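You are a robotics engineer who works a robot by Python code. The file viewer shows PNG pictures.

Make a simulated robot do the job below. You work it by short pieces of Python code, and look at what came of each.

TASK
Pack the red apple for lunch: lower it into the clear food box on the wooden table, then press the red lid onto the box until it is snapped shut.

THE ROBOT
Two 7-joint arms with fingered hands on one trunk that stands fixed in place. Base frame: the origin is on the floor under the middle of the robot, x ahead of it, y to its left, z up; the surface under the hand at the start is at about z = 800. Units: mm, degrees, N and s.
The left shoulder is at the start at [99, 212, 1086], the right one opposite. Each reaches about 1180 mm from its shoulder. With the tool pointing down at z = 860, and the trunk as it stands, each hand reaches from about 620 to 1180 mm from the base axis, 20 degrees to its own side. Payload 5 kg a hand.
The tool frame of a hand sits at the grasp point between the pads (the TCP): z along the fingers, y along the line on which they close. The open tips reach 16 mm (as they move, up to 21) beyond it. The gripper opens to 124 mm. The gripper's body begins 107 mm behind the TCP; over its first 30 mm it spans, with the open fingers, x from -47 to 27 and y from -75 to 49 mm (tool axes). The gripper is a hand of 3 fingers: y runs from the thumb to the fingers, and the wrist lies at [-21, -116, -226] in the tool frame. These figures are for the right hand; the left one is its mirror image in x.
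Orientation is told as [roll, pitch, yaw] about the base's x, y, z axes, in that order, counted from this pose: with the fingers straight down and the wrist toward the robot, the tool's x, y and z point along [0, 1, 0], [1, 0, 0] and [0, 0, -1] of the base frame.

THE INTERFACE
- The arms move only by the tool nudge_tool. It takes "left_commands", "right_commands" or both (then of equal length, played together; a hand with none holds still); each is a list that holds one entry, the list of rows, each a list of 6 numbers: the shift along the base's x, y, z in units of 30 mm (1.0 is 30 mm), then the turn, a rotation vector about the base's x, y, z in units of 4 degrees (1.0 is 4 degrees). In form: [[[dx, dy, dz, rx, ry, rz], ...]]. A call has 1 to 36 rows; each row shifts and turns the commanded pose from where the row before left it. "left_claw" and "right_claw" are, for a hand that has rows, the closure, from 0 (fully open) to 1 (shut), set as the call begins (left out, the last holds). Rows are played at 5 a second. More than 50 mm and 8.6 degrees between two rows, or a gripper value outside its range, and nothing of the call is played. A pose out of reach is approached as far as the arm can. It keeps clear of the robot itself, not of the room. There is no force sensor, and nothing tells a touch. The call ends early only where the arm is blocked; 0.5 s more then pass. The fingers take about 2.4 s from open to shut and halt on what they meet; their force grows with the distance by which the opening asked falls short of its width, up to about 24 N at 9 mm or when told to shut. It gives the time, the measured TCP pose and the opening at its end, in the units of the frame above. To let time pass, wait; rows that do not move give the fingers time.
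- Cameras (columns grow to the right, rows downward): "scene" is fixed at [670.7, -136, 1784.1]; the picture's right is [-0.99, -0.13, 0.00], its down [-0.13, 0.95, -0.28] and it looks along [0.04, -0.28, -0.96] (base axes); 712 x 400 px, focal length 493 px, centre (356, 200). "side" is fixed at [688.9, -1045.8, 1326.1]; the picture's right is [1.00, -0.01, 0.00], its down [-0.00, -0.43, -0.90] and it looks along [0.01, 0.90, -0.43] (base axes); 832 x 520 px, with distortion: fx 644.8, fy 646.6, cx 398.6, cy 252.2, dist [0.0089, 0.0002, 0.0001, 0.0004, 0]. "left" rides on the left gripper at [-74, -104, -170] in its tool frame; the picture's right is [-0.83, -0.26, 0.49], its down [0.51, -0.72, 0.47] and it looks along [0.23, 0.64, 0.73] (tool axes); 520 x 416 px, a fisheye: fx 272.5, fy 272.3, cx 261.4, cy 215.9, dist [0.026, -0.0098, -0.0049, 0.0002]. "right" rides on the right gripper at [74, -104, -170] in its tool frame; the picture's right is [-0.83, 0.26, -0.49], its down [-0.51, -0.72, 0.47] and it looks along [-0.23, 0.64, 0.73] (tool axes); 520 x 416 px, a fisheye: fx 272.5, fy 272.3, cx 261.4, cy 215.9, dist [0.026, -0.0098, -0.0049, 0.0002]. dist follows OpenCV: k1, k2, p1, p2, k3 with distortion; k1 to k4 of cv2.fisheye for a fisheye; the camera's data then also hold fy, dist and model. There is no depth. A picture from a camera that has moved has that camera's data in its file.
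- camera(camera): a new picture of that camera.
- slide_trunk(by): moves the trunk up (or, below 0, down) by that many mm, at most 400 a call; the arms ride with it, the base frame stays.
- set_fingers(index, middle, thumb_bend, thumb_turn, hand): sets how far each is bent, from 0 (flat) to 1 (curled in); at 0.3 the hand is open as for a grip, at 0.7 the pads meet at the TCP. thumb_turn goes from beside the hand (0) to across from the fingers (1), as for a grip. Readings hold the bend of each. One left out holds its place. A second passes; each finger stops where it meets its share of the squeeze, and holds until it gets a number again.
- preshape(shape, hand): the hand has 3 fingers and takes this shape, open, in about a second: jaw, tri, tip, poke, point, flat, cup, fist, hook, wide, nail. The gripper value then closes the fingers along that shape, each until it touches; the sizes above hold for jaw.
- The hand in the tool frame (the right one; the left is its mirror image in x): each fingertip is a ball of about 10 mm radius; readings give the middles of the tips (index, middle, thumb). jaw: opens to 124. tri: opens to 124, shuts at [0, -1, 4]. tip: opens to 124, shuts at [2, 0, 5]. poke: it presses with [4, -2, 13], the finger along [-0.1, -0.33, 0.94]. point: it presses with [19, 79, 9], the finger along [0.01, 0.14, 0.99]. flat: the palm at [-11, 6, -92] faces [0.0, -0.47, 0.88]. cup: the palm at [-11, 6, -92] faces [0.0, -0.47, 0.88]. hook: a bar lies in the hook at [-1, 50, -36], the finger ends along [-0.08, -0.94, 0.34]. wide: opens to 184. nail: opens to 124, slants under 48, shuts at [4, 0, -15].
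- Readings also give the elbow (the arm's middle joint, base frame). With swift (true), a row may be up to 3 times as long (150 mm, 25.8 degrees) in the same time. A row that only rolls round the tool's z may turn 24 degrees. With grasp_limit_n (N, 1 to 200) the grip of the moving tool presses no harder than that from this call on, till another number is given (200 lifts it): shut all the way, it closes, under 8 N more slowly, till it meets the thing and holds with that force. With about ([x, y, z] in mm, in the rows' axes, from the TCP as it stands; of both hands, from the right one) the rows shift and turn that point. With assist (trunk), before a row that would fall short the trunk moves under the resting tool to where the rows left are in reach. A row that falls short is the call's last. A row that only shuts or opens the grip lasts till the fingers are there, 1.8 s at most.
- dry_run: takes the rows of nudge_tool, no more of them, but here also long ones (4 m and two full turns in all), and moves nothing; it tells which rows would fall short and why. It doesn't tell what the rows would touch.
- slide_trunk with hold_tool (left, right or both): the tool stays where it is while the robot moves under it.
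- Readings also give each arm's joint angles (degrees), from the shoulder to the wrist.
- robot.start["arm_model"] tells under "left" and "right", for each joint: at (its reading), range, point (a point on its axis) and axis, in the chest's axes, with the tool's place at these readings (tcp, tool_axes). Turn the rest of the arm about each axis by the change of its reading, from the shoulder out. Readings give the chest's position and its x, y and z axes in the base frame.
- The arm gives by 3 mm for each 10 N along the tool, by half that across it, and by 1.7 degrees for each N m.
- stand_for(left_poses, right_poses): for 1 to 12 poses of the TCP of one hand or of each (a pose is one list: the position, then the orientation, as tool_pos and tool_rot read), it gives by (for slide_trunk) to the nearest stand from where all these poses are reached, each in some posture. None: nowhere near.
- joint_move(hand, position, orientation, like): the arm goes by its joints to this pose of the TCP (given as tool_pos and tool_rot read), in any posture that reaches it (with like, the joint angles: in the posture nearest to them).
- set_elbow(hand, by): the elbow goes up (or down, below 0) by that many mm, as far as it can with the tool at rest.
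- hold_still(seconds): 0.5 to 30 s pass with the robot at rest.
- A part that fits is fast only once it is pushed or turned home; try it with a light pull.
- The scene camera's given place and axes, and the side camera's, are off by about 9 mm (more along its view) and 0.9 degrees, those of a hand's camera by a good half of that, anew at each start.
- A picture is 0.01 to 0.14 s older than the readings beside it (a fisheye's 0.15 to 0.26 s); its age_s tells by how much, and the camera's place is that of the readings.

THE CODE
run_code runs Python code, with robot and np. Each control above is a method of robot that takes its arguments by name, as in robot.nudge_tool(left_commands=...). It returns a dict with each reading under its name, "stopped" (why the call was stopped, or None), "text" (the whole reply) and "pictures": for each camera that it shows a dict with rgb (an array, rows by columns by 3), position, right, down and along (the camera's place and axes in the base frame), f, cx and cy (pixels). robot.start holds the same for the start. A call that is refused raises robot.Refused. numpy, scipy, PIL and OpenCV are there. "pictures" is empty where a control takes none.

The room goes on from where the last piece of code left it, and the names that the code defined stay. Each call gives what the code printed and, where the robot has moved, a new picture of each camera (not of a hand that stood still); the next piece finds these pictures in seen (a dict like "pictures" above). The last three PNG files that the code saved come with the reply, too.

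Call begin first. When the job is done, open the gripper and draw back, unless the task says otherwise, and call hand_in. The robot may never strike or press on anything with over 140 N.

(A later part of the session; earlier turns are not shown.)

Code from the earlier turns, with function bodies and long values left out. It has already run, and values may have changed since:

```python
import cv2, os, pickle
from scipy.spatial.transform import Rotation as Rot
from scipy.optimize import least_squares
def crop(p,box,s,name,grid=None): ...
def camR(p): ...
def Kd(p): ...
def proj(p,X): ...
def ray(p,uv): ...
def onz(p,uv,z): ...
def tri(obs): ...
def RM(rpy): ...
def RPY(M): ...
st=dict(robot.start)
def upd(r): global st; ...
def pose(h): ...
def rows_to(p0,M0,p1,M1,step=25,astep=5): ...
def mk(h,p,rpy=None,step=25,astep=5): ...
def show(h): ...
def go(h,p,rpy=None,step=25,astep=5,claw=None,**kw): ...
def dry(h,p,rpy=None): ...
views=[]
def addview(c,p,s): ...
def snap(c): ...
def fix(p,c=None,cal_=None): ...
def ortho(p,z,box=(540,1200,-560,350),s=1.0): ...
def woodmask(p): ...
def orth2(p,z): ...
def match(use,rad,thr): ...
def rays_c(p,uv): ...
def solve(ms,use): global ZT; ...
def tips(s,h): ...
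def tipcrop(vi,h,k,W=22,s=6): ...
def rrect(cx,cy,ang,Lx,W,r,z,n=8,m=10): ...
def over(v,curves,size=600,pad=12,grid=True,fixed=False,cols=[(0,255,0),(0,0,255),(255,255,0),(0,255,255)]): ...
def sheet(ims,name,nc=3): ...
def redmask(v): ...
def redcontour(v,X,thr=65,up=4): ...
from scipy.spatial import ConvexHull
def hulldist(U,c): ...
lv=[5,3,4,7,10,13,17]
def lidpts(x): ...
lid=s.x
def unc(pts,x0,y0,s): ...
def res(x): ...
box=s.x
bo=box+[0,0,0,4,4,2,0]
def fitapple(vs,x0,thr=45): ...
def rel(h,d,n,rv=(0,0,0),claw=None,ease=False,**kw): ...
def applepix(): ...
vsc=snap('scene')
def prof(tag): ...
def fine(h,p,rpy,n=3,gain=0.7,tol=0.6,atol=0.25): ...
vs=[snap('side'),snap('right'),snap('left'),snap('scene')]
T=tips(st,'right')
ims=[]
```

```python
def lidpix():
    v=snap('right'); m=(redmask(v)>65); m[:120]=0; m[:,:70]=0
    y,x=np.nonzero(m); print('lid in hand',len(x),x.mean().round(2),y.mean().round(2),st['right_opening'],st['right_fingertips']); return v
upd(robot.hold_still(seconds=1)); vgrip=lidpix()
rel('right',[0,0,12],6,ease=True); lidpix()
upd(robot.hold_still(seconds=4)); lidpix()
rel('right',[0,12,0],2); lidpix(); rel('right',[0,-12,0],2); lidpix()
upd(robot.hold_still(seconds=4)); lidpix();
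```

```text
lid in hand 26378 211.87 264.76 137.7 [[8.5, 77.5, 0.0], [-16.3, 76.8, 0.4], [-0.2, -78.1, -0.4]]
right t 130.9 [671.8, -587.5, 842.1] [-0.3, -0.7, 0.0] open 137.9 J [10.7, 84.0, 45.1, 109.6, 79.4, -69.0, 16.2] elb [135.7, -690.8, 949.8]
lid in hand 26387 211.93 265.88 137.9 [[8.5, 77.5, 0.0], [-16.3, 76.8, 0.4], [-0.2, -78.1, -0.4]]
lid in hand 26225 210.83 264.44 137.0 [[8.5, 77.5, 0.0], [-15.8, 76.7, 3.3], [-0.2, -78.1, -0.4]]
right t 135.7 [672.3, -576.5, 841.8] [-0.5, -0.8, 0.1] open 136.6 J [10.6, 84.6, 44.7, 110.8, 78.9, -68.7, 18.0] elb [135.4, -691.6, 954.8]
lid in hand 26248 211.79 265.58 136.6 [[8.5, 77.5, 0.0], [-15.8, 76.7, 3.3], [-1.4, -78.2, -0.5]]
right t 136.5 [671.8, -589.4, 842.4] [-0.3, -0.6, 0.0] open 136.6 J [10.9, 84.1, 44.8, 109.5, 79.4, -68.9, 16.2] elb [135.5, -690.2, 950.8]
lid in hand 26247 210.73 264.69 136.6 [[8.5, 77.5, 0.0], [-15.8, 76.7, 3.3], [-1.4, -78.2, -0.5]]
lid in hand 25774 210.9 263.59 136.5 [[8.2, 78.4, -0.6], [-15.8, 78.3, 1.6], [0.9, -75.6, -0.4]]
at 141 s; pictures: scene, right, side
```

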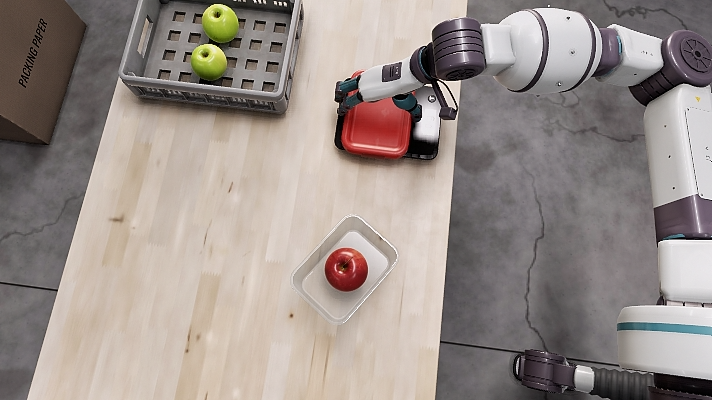

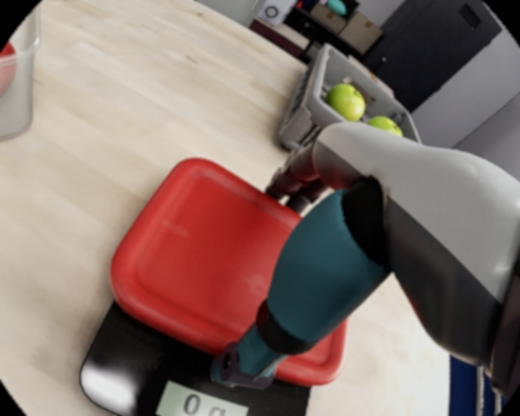

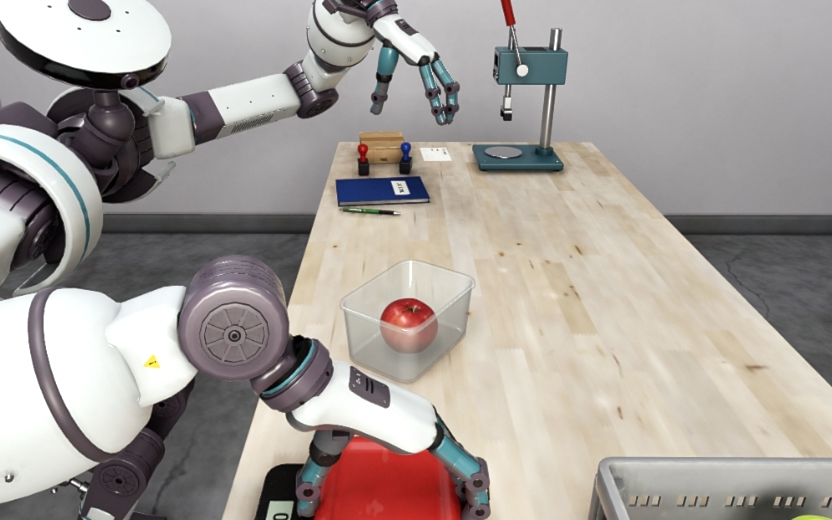

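```python
p,M=pose('right')
rows=rows_to(p,M,p+[0,0,100],M,50,8)+rows_to(p+[0,0,100],M,[698.5,-250,942],RM([0,0,-34.1]),50,8)+[[0,0,-1.5,0,0,0]]
r=robot.dry_run(right_commands=[rows]); print(r['text'])
if 'every row' in r['text']:
    rel('right',[0,0,100],12,ease=True); lidpix()
    p,M=pose('right')
    rel('right',[698.5-p[0],-250-p[1],0],26,rv=(0,0,-34.1),ease=True); lidpix()
    vs=[snap('side'),snap('right'),snap('left'),snap('scene')]
    sheet([over(v,[rrect(*bo)],600,40) for v in vs],'a.png',2)
```

```text
every row is in reach
right fingertips at the last pose, as now bent (base frame): [[767.0, -286.0, 897.0], [754.0, -306.0, 895.0], [636.0, -205.0, 898.0]]
right t 143.3 [671.5, -588.6, 941.5] [-0.3, -0.6, 0.0] open 136.6 J [16.2, 89.0, 48.5, 105.9, 85.4, -76.5, 15.4] elb [152.1, -691.3, 992.0]
lid in hand 26471 210.82 265.31 136.6 [[8.0, 75.4, 1.4], [-15.6, 77.1, 2.1], [0.0, -78.4, -1.9]]
right t 148.8 [698.8, -250.9, 942.6] [-0.3, -0.6, -33.9] open 135.7 J [2.7, 128.8, 54.3, 123.5, 81.5, -85.2, 98.6] elb [345.2, -567.2, 1220.5]
lid in hand 24822 210.04 266.23 135.7 [[8.6, 77.1, 1.3], [-15.6, 77.1, 2.1], [-0.4, -76.8, -0.9]]
at 149 s; pictures: scene, right, side, a.png
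```

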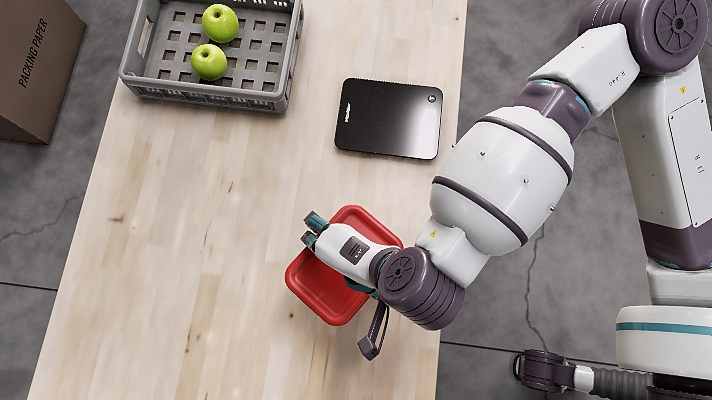

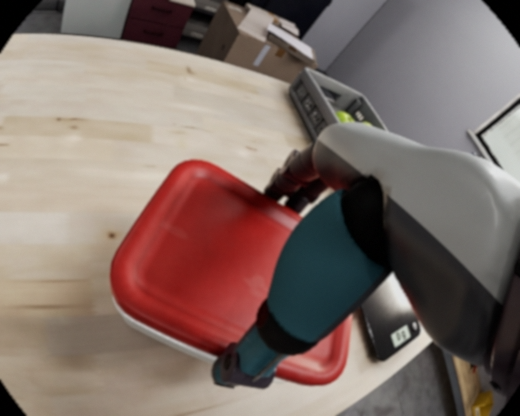

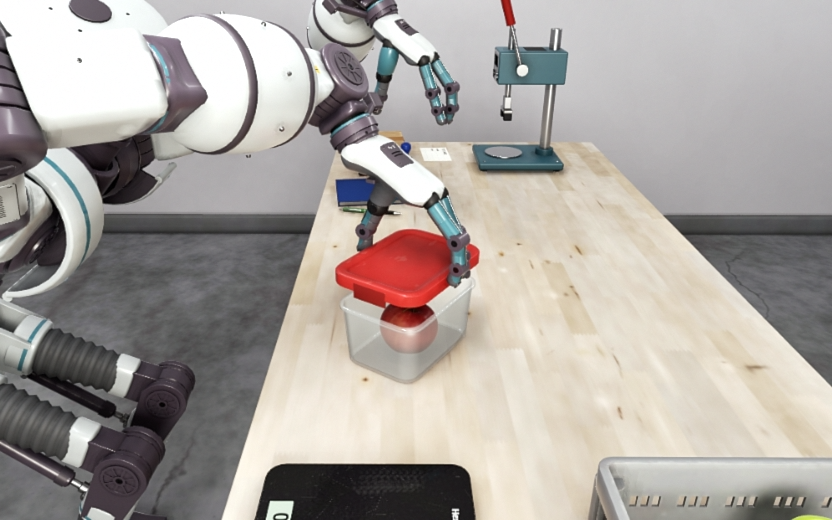

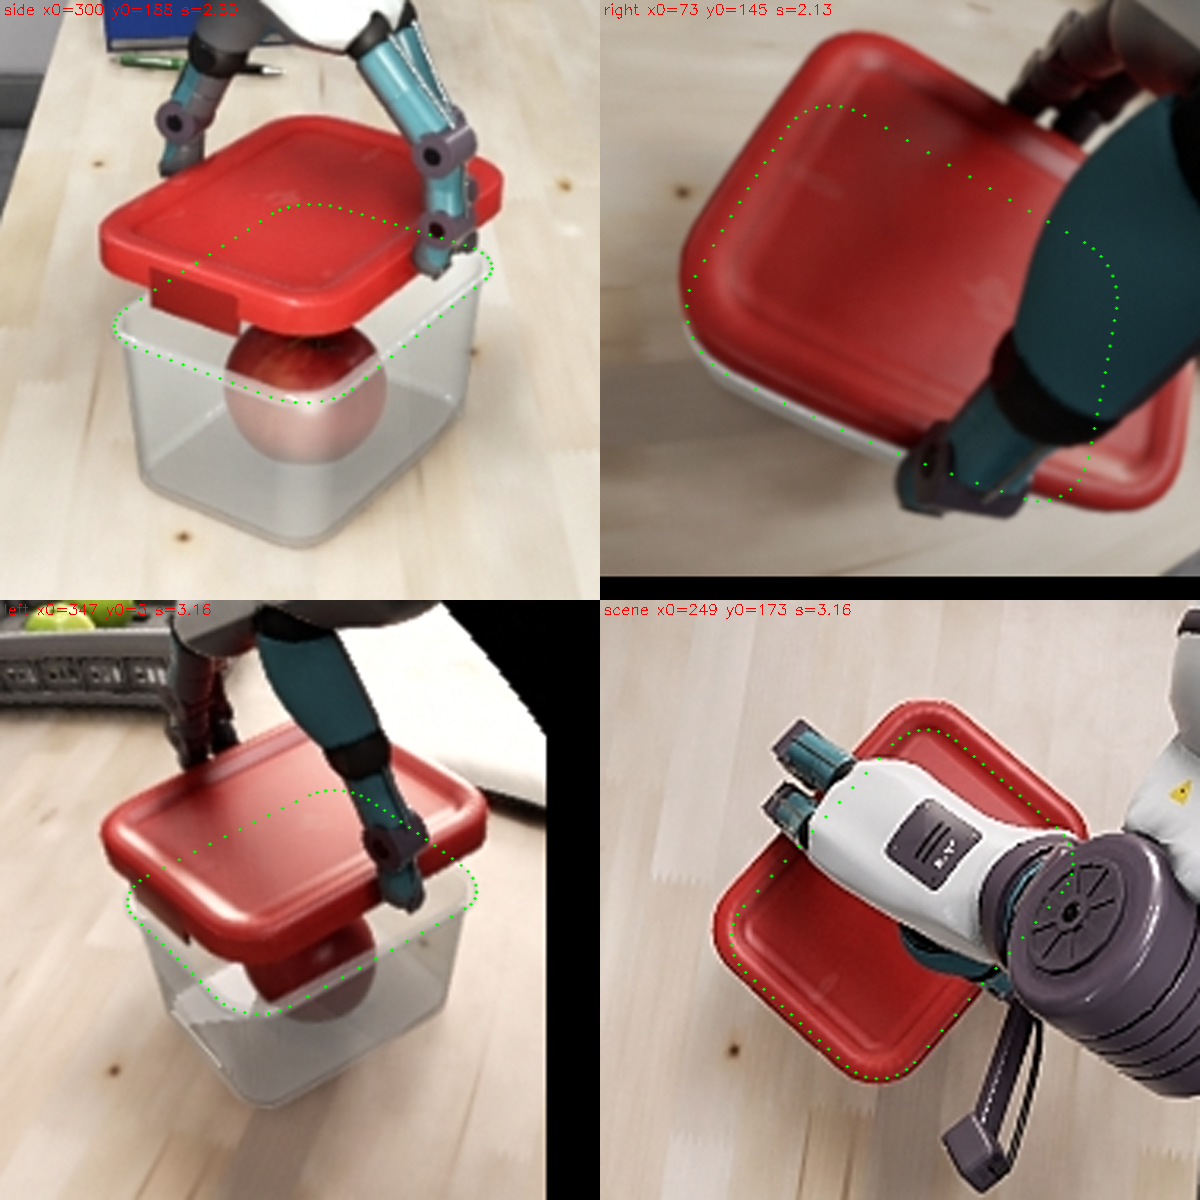

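```python
from scipy.ndimage import map_coordinates
def lidlocal(sh):
    Lx,W,r,H=sh
    return [rrect(0,0,0,Lx,W,r,0),rrect(0,0,0,Lx,W,r,H-3.5),rrect(0,0,0,Lx-2,W-2,r-1,H-1),rrect(0,0,0,Lx-7,W-7,r-3.5,H)]
def lidworld(x,sh):
    M=Rot.from_euler('xyz',x[3:6],degrees=True).as_matrix()
    return [c@M.T+x[:3] for c in lidlocal(sh)]
def lidedges(v,x,sh,R=6):
    p=fix(v); U=proj(p,np.vstack(lidworld(x,sh))); h=ConvexHull(U); V=U[h.vertices]; out=[]
    im=v['rgb'].astype(float); G=im[...,1]; RG=im[...,0]-im[...,1]; H,W=G.shape
    V2=np.vstack([V,V[:1]]); s=np.r_[0,np.cumsum(np.linalg.norm(np.diff(V2,axis=0),axis=1))]
    for t in np.linspace(0,s[-1],120,endpoint=False):
        f=lambda t:np.array([np.interp(t%s[-1],s,V2[:,0]),np.interp(t%s[-1],s,V2[:,1])])
        q=f(t); d=f(t+2)-f(t-2); n=np.array([d[1],-d[0]])/np.linalg.norm(d)
        k=np.arange(-R-3,R+3.01,.25); P=q+k[:,None]*n
        if P.min()<1 or P[:,0].max()>W-2 or P[:,1].max()>H-2: continue
        gp=map_coordinates(G,P.T[::-1],order=1); rg=map_coordinates(RG,P.T[::-1],order=1)
        gr=np.gradient(cv2.GaussianBlur(gp[None],(0,0),2)[0]); i=12+np.argmax(gr[12:-12])
        if gp[i+10]-gp[i-10]<45 or rg[i-11]<45 or abs(rg[i+11])>35 or gp[i+11]<110: continue
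        w=np.clip(gr[i-6:i+7],0,None)**2; out.append((P[i-6:i+7]*w[:,None]).sum(0)/w.sum())
    return np.array(out)
def fitlid(vs,x0,sh,fitshape=False,it=3,verbose=True):
    x=np.array(x0,float); sh=np.array(sh,float); F=[fix(v) for v in vs]; sh0=sh.copy()
    for k in range(it):
        E=[lidedges(v,x,sh,6 if k==0 else 3) for v in vs]
        def res(y):
            X=np.vstack(lidworld(y[:6],y[6:] if fitshape else sh))
            return np.concatenate([hulldist(proj(f,X),e) for f,e in zip(F,E) if len(e)])
        s=least_squares(res,np.r_[x,sh] if fitshape else x,loss='cauchy',f_scale=.4)
        x=s.x[:6]
        if fitshape: sh=s.x[6:]
    if verbose: print('lid',x,sh,[len(e) for e in E],np.median(abs(s.fun)).round(2))
    return x,sh,E
def overE(v,curves,E,size=600,pad=15):
    p=fix(v); U=[proj(p,c) for c in curves]; A=np.vstack(U)
    c=(A.min(0)+A.max(0))/2; W=int((A.max(0)-A.min(0)).max()/2+pad); x0,y0=int(c[0])-W,int(c[1])-W; s=size/(2*W)
    im=over(v,curves,size,pad)
    for q in E: cv2.circle(im,tuple(((q-[x0,y0]+.5)*s).astype(int)),2,(255,0,255),-1)
    return im
sh=[186,140,30,17]
x_s,sh_s,_=fitlid([views[i] for i in lv],[670.5,-589.4,821,0,0,90],sh,True)
xl,shl,E=fitlid(vs,[698.5,-251,932,0,0,56],sh,True)
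xl2,_,_=fitlid(vs,[698.5,-251,932,0,0,56],sh_s,False)
sheet([overE(v,lidworld(xl,shl)[:2],e) for v,e in zip(vs,E)],'a.png',2)
```

```text
lid [ 670.32 -589.74  810.12    0.13   -0.92   89.75] [188.42 140.21  28.86  25.08] [54, 30, 34, 33, 32, 56, 28] 0.18
lid [ 697.39 -251.87  928.61    0.52    1.03   56.21] [189.03 139.26  29.72  16.95] [70, 81, 72, 77] 0.23
lid [ 698.6  -252.62  919.64    2.18    0.83   56.1 ] [188.42 140.21  28.86  25.08] [67, 80, 73, 77] 0.53
at 149 s; pictures: a.png
```

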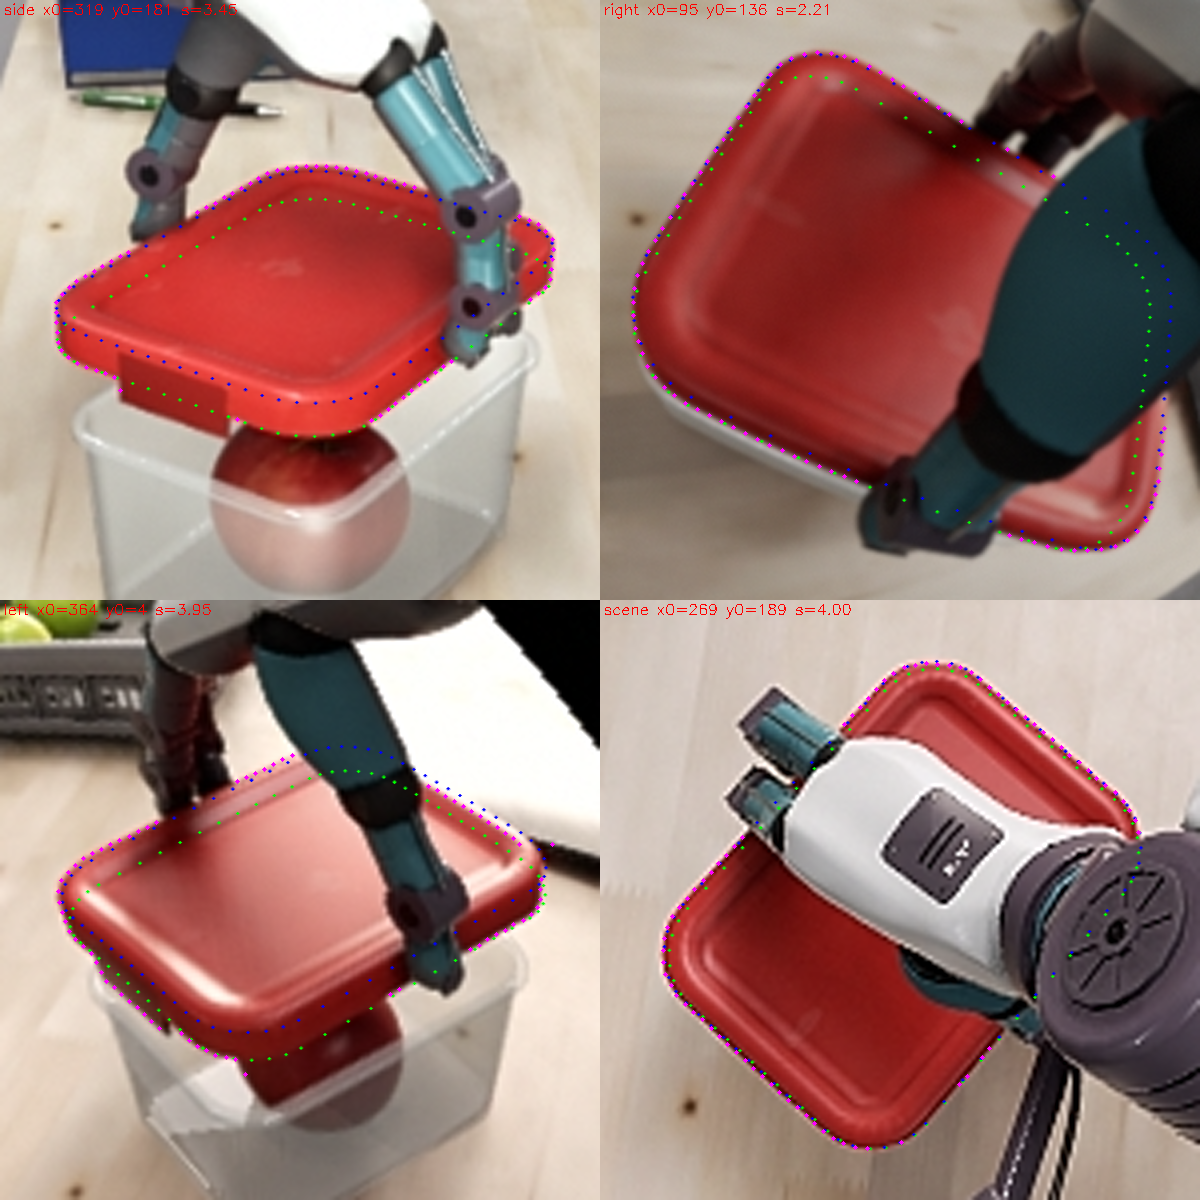

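```python
def shift(a,b,box_):
    x0,y0,x1,y1=box_; A=a['rgb'][y0:y1,x0:x1].mean(2).astype(np.float32); B=b['rgb'][y0:y1,x0:x1].mean(2).astype(np.float32)
    w=np.eye(2,3,dtype=np.float32); cc,w=cv2.findTransformECC(A,B,w,cv2.MOTION_TRANSLATION); return round(cc,3),w[:,2]
print(shift(views[3],vs[0],(335,340,385,375)),shift(views[3],vs[0],(385,360,440,390)),shift(views[3],vs[0],(445,295,480,345)))
def rimedges(v,x,R=2.5):
    # outer silhouette of rim bead: darkest point/strongest edge just outside the centre line
    pass
sheet([over(views[i],[rrect(*box),rrect(*(box+[0,0,0,5,5,2.5,0]))],760,6) for i in (5,3,4,10)],'a.png',2)
```

```text
(0.936, array([-0.6 , -0.71], dtype=float32)) (0.847, array([1.93, 0.18], dtype=float32)) (0.779, array([1.31, 2.32], dtype=float32))
at 149 s; pictures: a.png
```

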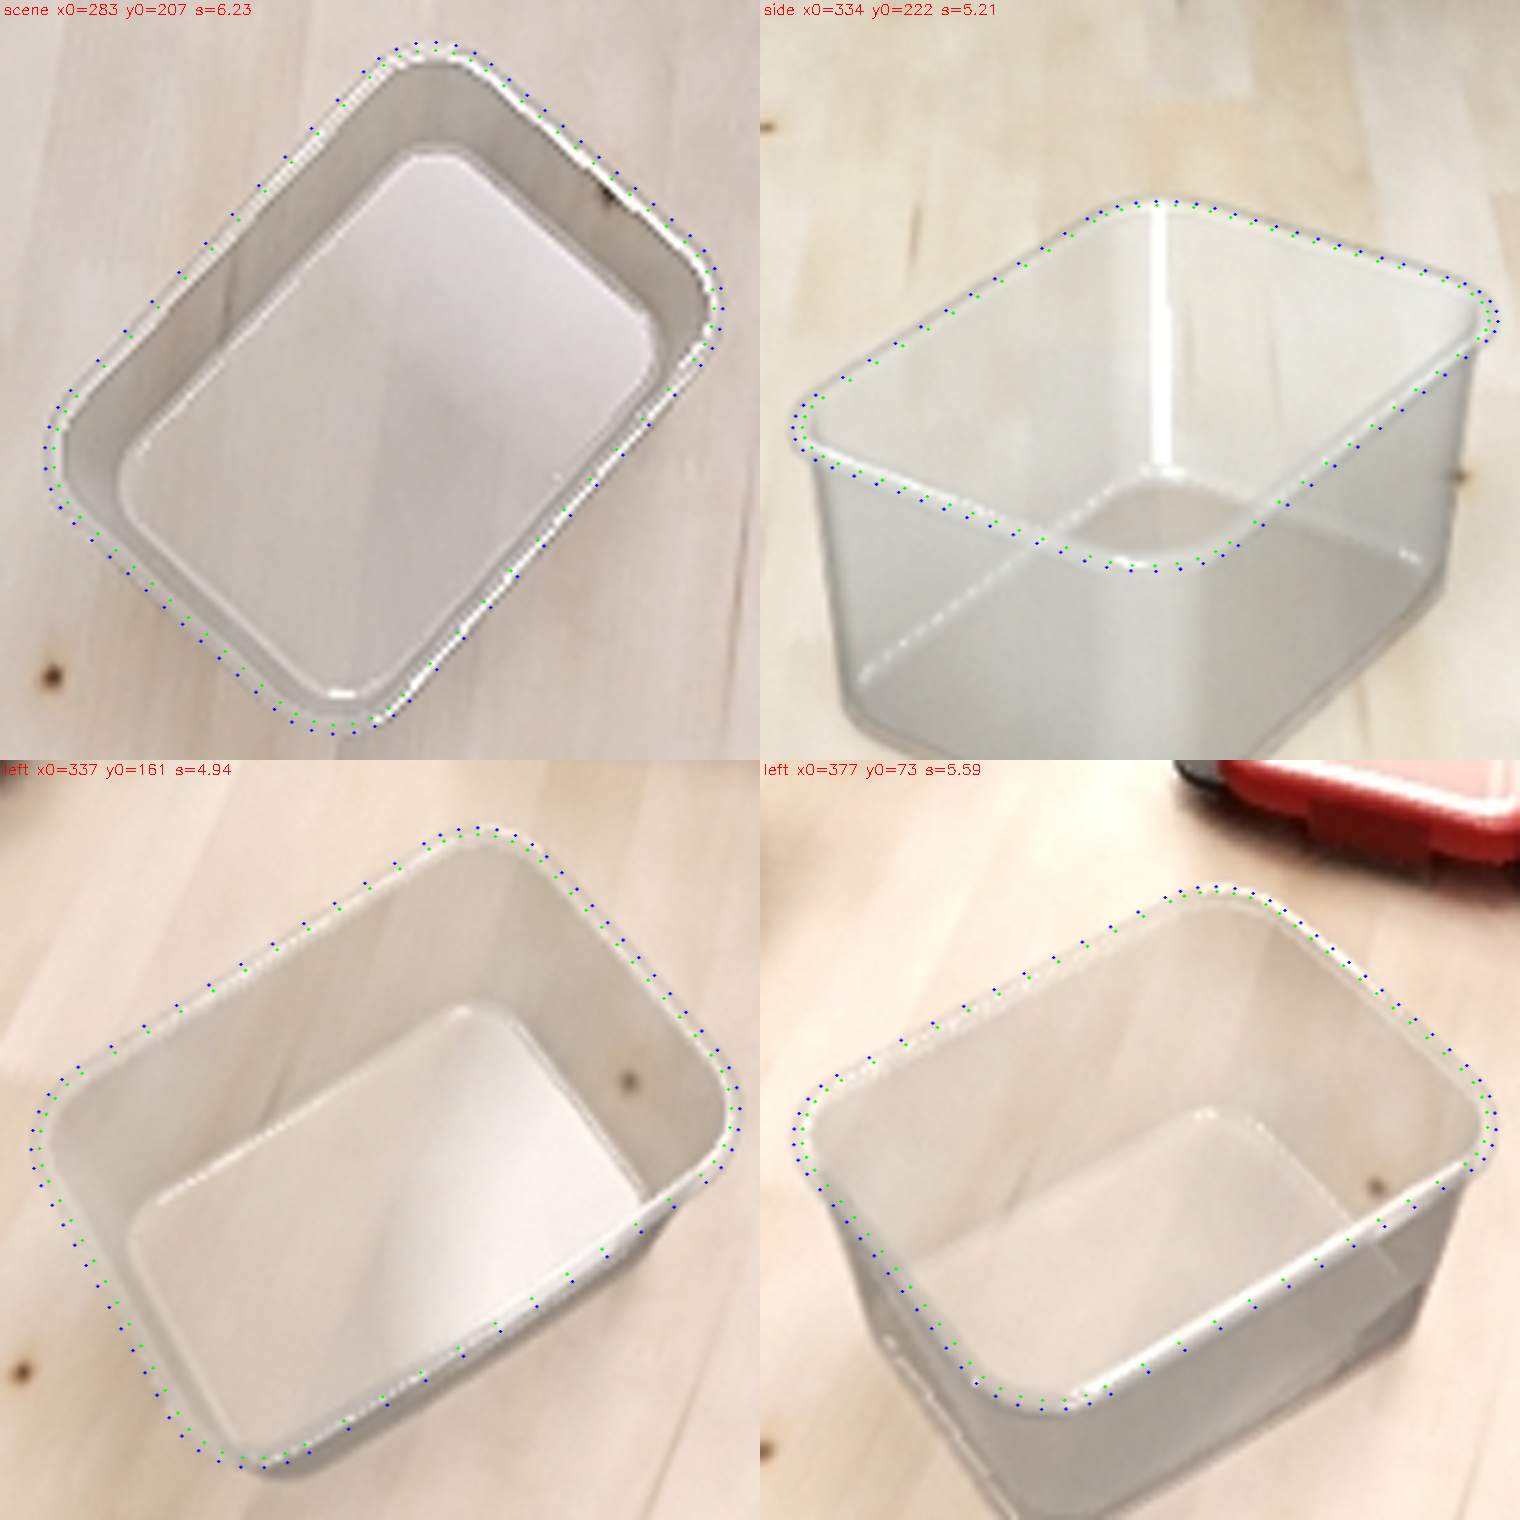

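```python
def shift2(a,b,box_):
    x0,y0,x1,y1=box_
    def f(v):
        g_=v['rgb'].mean(2).astype(np.float32); return (cv2.GaussianBlur(g_,(0,0),.7)-cv2.GaussianBlur(g_,(0,0),2.5))[y0:y1,x0:x1]
    w=np.eye(2,3,dtype=np.float32); cc,w=cv2.findTransformECC(f(a),f(b),w,cv2.MOTION_TRANSLATION,(3,50,1e-5),None,1); return round(cc,3),w[:,2]
print(shift2(views[3],vs[0],(335,330,375,372)),shift2(views[3],vs[0],(385,362,440,390)),shift2(views[3],vs[0],(445,320,480,355)))
print(shift2(views[5],vsc,(285,260,320,300)),shift2(views[5],vsc,(335,208,375,235)),shift2(views[5],vsc,(375,235,405,275)),shift2(views[5],vsc,(315,305,360,330)))
BT=np.array([698.2,-250.4]); BA=55.85
def lidcorr(x,z):
    M=Rot.from_euler('xyz',x[3:6],degrees=True); Mt=Rot.from_euler('z',BA,degrees=True)
    dR=Mt*M.inv(); p,_=pose('right')
    newp=np.r_[BT,z]+dR.apply(p-x[:3])
    return newp-p,dR.as_rotvec(degrees=True)
d,rv=lidcorr(xl,908); print(d,rv)
rel('right',d,8,rv=rv,ease=True)
def look():
    global vs,xl,E,hold
    vs=[snap('side'),snap('right'),snap('left'),snap('scene')]
    p,M=pose('right'); Ml=M@hold[1]; x0=np.r_[p+M@hold[0],Rot.from_matrix(Ml).as_euler('xyz',degrees=True)]
    xl,_,E=fitlid(vs,x0,shl); print('pred',x0)
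    hold=(M.T@(xl[:3]-p),M.T@Rot.from_euler('xyz',xl[3:],degrees=True).as_matrix())
s0=vs[1]; hold=(s0['tM'].T@(xl[:3]-s0['tp']),s0['tM'].T@Rot.from_euler('xyz',xl[3:],degrees=True).as_matrix())
look()
sheet([over(v,[rrect(*bo),lidworld(xl,shl)[0]],700,15) for v in vs],'a.png',2)
```

```text
(0.964, array([-0.19,  0.14], dtype=float32)) (0.924, array([0.89, 0.36], dtype=float32)) (0.84, array([0.55, 0.63], dtype=float32))
(0.978, array([ 0.02, -0.03], dtype=float32)) (0.996, array([ 0.01, -0.02], dtype=float32)) (0.995, array([-0.02, -0.  ], dtype=float32)) (0.957, array([-0.02,  0.01], dtype=float32))
[  0.57   1.32 -20.58] [ 0.56 -1.   -0.36]
right t 150.7 [698.8, -248.6, 922.3] [0.8, -0.9, -34.4] open 135.7 J [1.6, 128.7, 53.3, 125.0, 79.2, -83.9, 101.7] elb [344.9, -567.2, 1213.8]
lid [ 699.13 -249.37  908.44    0.87   -0.38   55.7 ] [189.03 139.26  29.72  16.95] [73, 77, 81, 77] 0.27
pred [ 697.6  -249.38  908.28    0.22   -0.07   55.73]
at 151 s; pictures: scene, right, side, a.png
```

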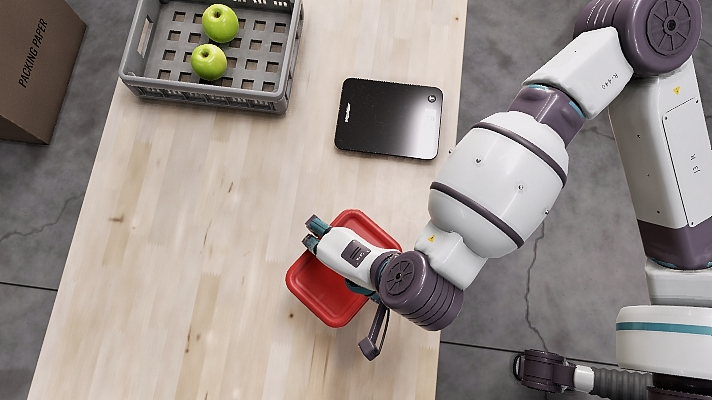

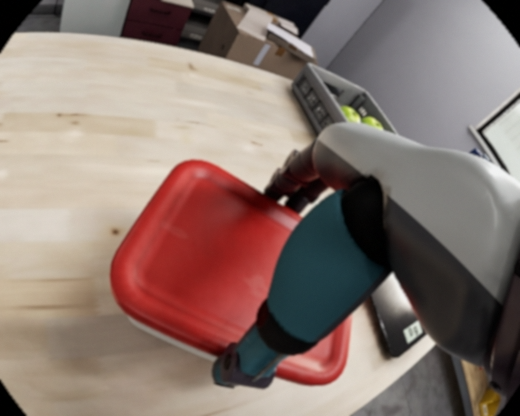

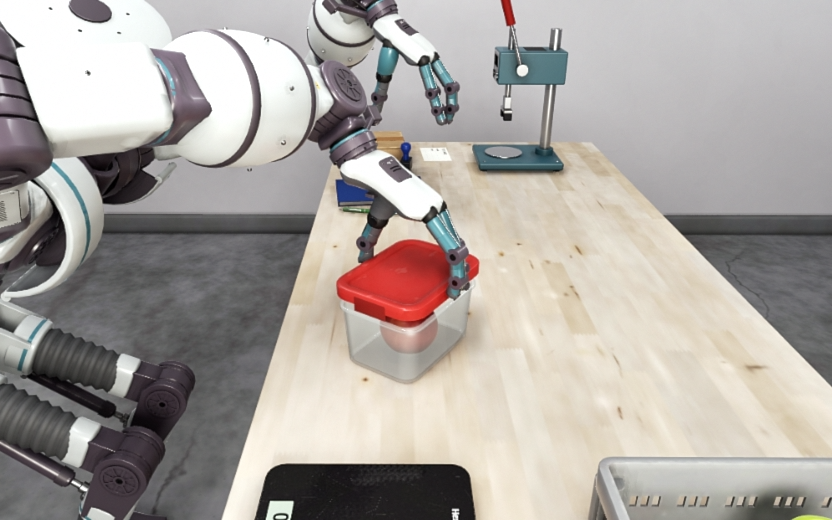

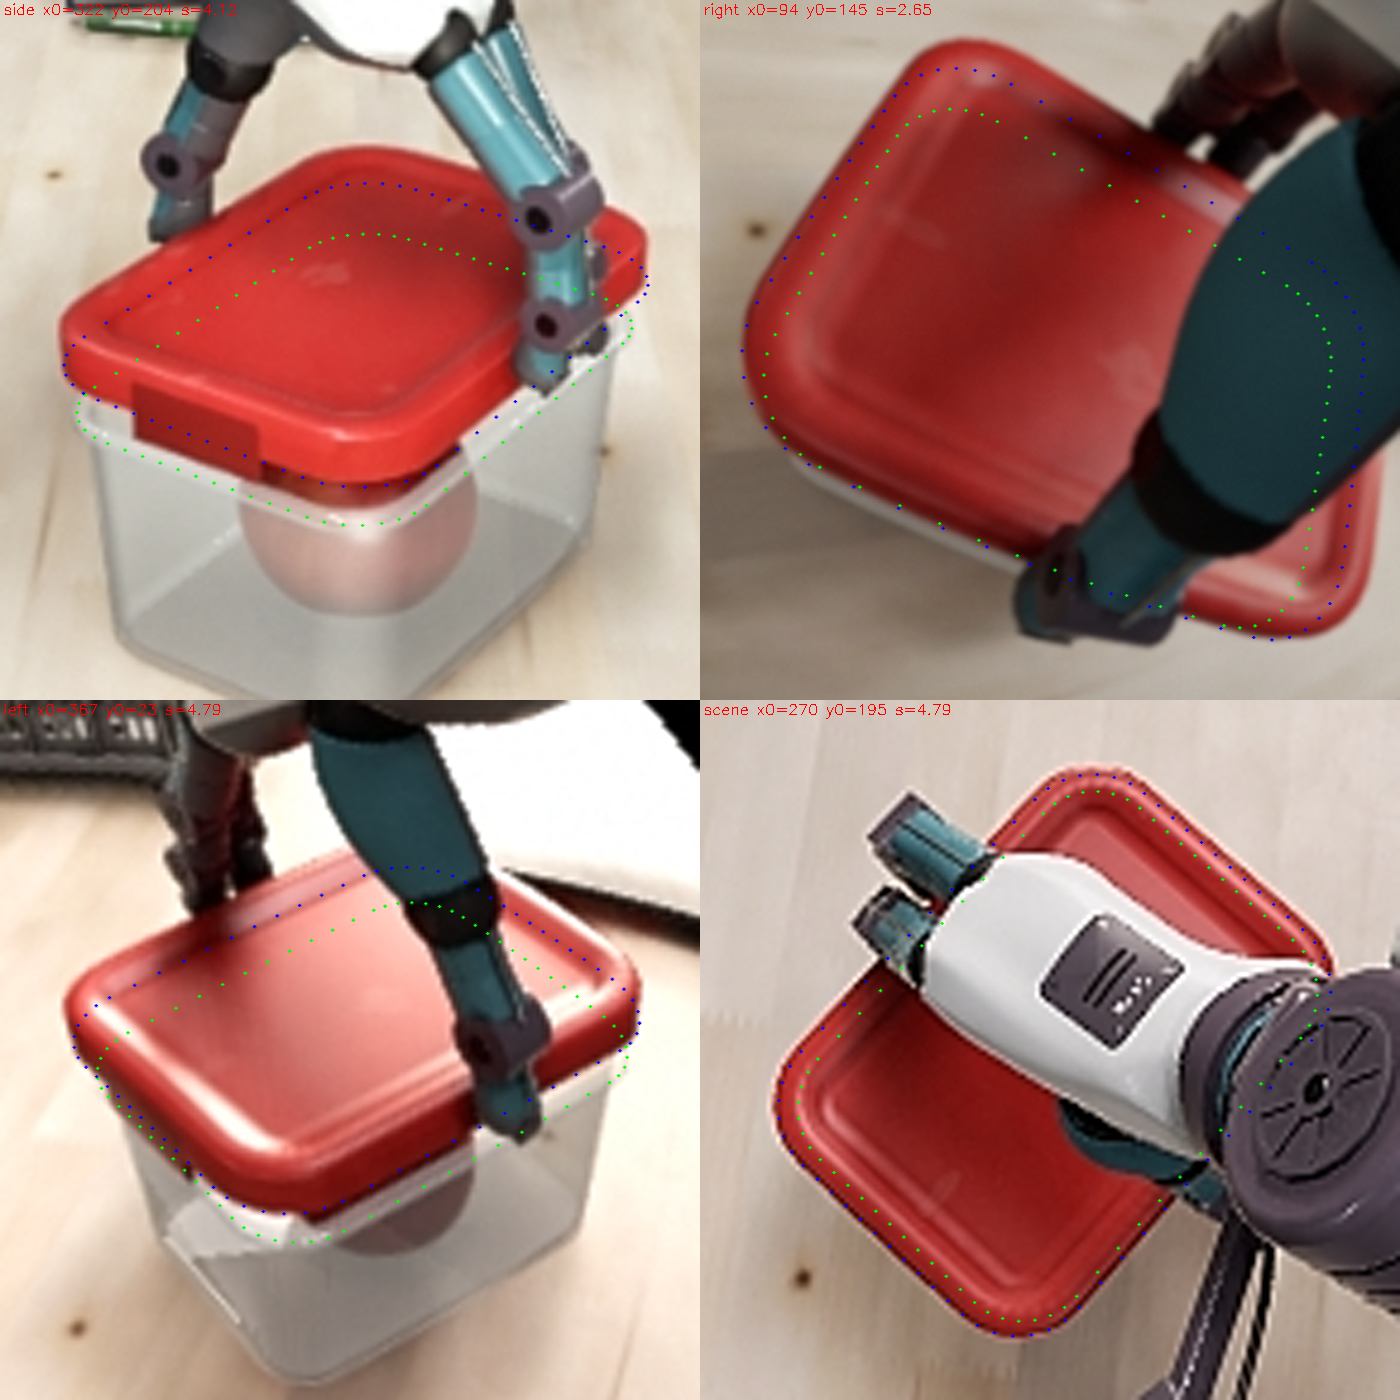

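```python
d,rv=lidcorr(xl,897); print(d,rv)
rel('right',d,6,rv=rv*0.7,ease=True); upd(robot.hold_still(seconds=0.5))
look()
sheet([over(v,[rrect(*bo),lidworld(xl,shl)[0]],700,15) for v in vs],'a.png',2)
```

```text
[ -1.05  -0.84 -11.45] [-0.8  -0.51  0.15]
right t 152.2 [698.9, -248.9, 909.7] [0.7, -1.6, -34.5] open 135.7 J [1.0, 128.6, 52.4, 126.0, 77.3, -83.5, 103.0] elb [346.9, -569.4, 1211.4]
lid [ 698.55 -250.55  896.92   -0.88   -0.13   55.65] [189.03 139.26  29.72  16.95] [82, 75, 71, 79] 0.28
pred [ 699.35 -249.78  895.85    0.17   -0.28   55.7 ]
at 153 s; pictures: scene, right, side, a.png
```

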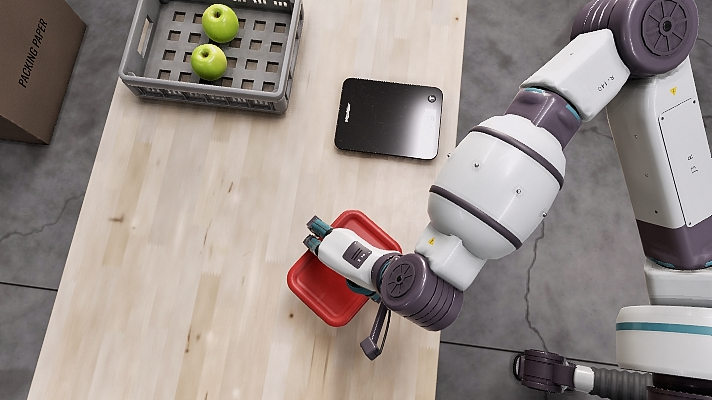

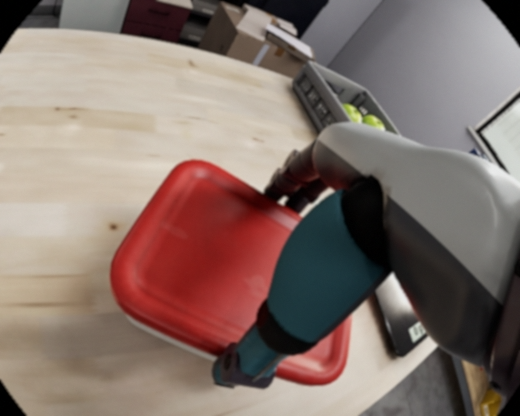

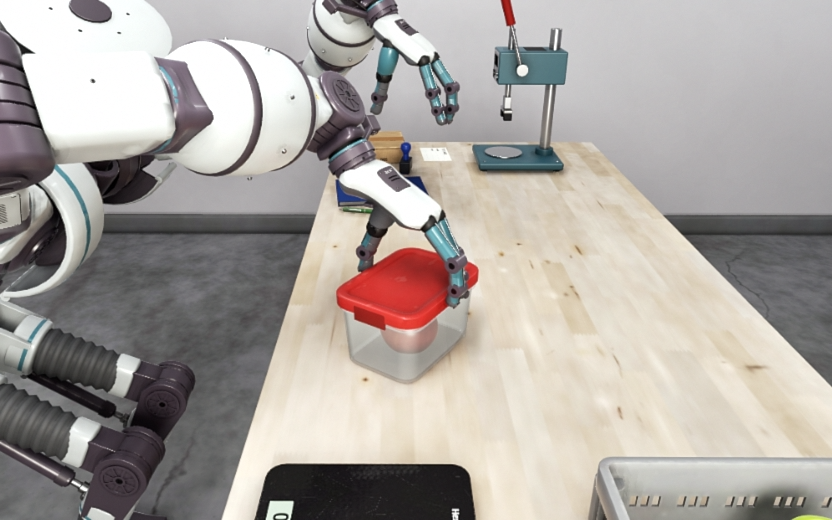

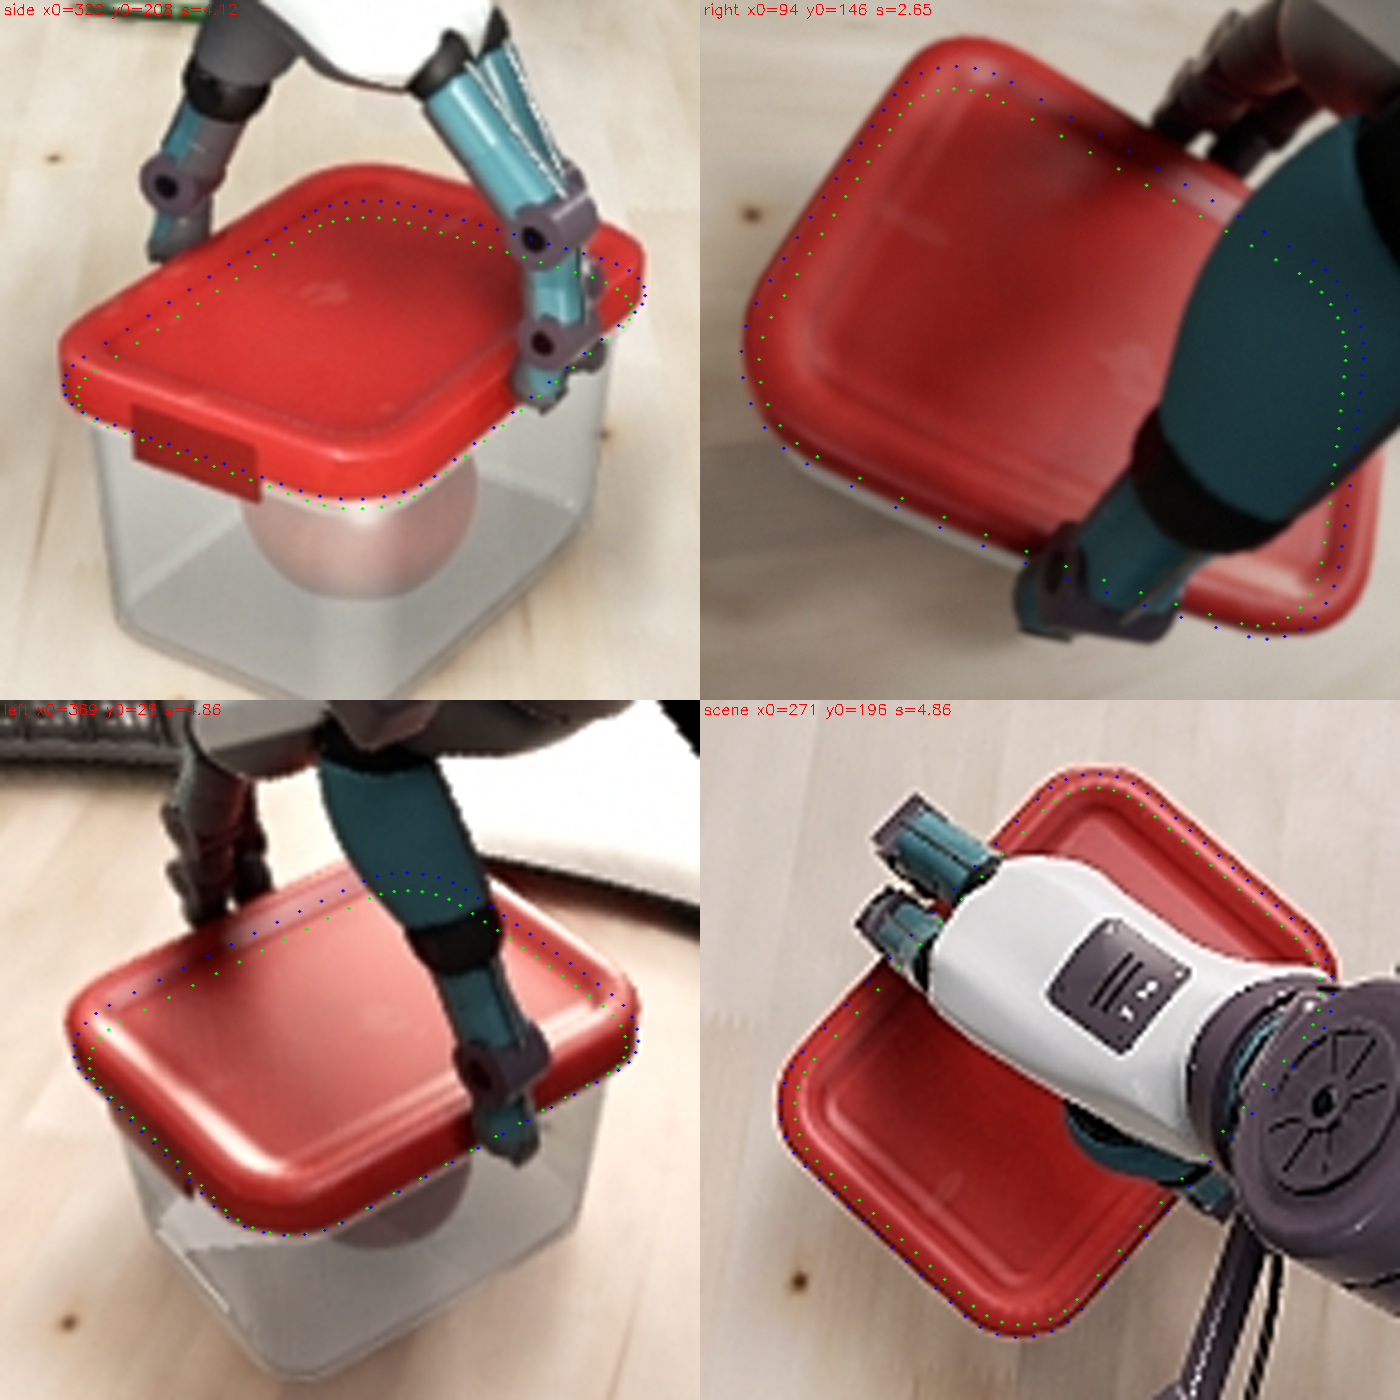

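```python
d,rv=lidcorr(xl,892); print(d,rv)
rel('right',[d[0]*.5,d[1]*.5,-5],4,rv=rv*0.45); look()
rel('right',[0,0,-4],4); look()
rel('right',[0,0,-3],3); look()
sheet([over(v,[rrect(*bo),lidworld(xl,shl)[0]],700,15) for v in vs],'a.png',2)
```

```text
[-0.18  0.06 -4.91] [0.38 0.8  0.2 ]
right t 153.8 [698.4, -249.9, 904.4] [0.4, -1.2, -34.5] open 135.7 J [0.7, 128.7, 52.2, 125.9, 77.4, -83.3, 103.0] elb [348.1, -566.3, 1211.3]
lid [ 698.4  -251.14  892.05   -0.5    -0.44   55.79] [189.03 139.26  29.72  16.95] [69, 77, 75, 79] 0.28
pred [ 697.94 -251.55  891.62   -0.48    0.16   55.54]
right t 155.0 [696.9, -249.4, 900.0] [0.4, -1.2, -34.5] open 135.7 J [-0.5, 128.4, 52.9, 126.2, 76.7, -83.8, 103.5] elb [352.3, -571.5, 1205.5]
lid [ 697.53 -250.63  887.49   -0.37   -1.28   55.95] [189.03 139.26  29.72  16.95] [65, 77, 76, 76] 0.3
pred [ 696.9  -250.64  887.65   -0.5    -0.44   55.79]
right t 155.8 [697.4, -248.7, 898.4] [0.4, -1.2, -34.5] open 135.7 J [-0.6, 128.4, 52.8, 126.3, 76.5, -83.7, 103.6] elb [353.4, -569.0, 1207.6]
lid [ 697.99 -249.55  885.19   -0.4    -0.76   55.78] [189.03 139.26  29.72  16.95] [68, 75, 75, 78] 0.26
pred [ 698.03 -249.93  885.89   -0.37   -1.28   55.95]
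at 156 s; pictures: scene, right, side, a.png
```

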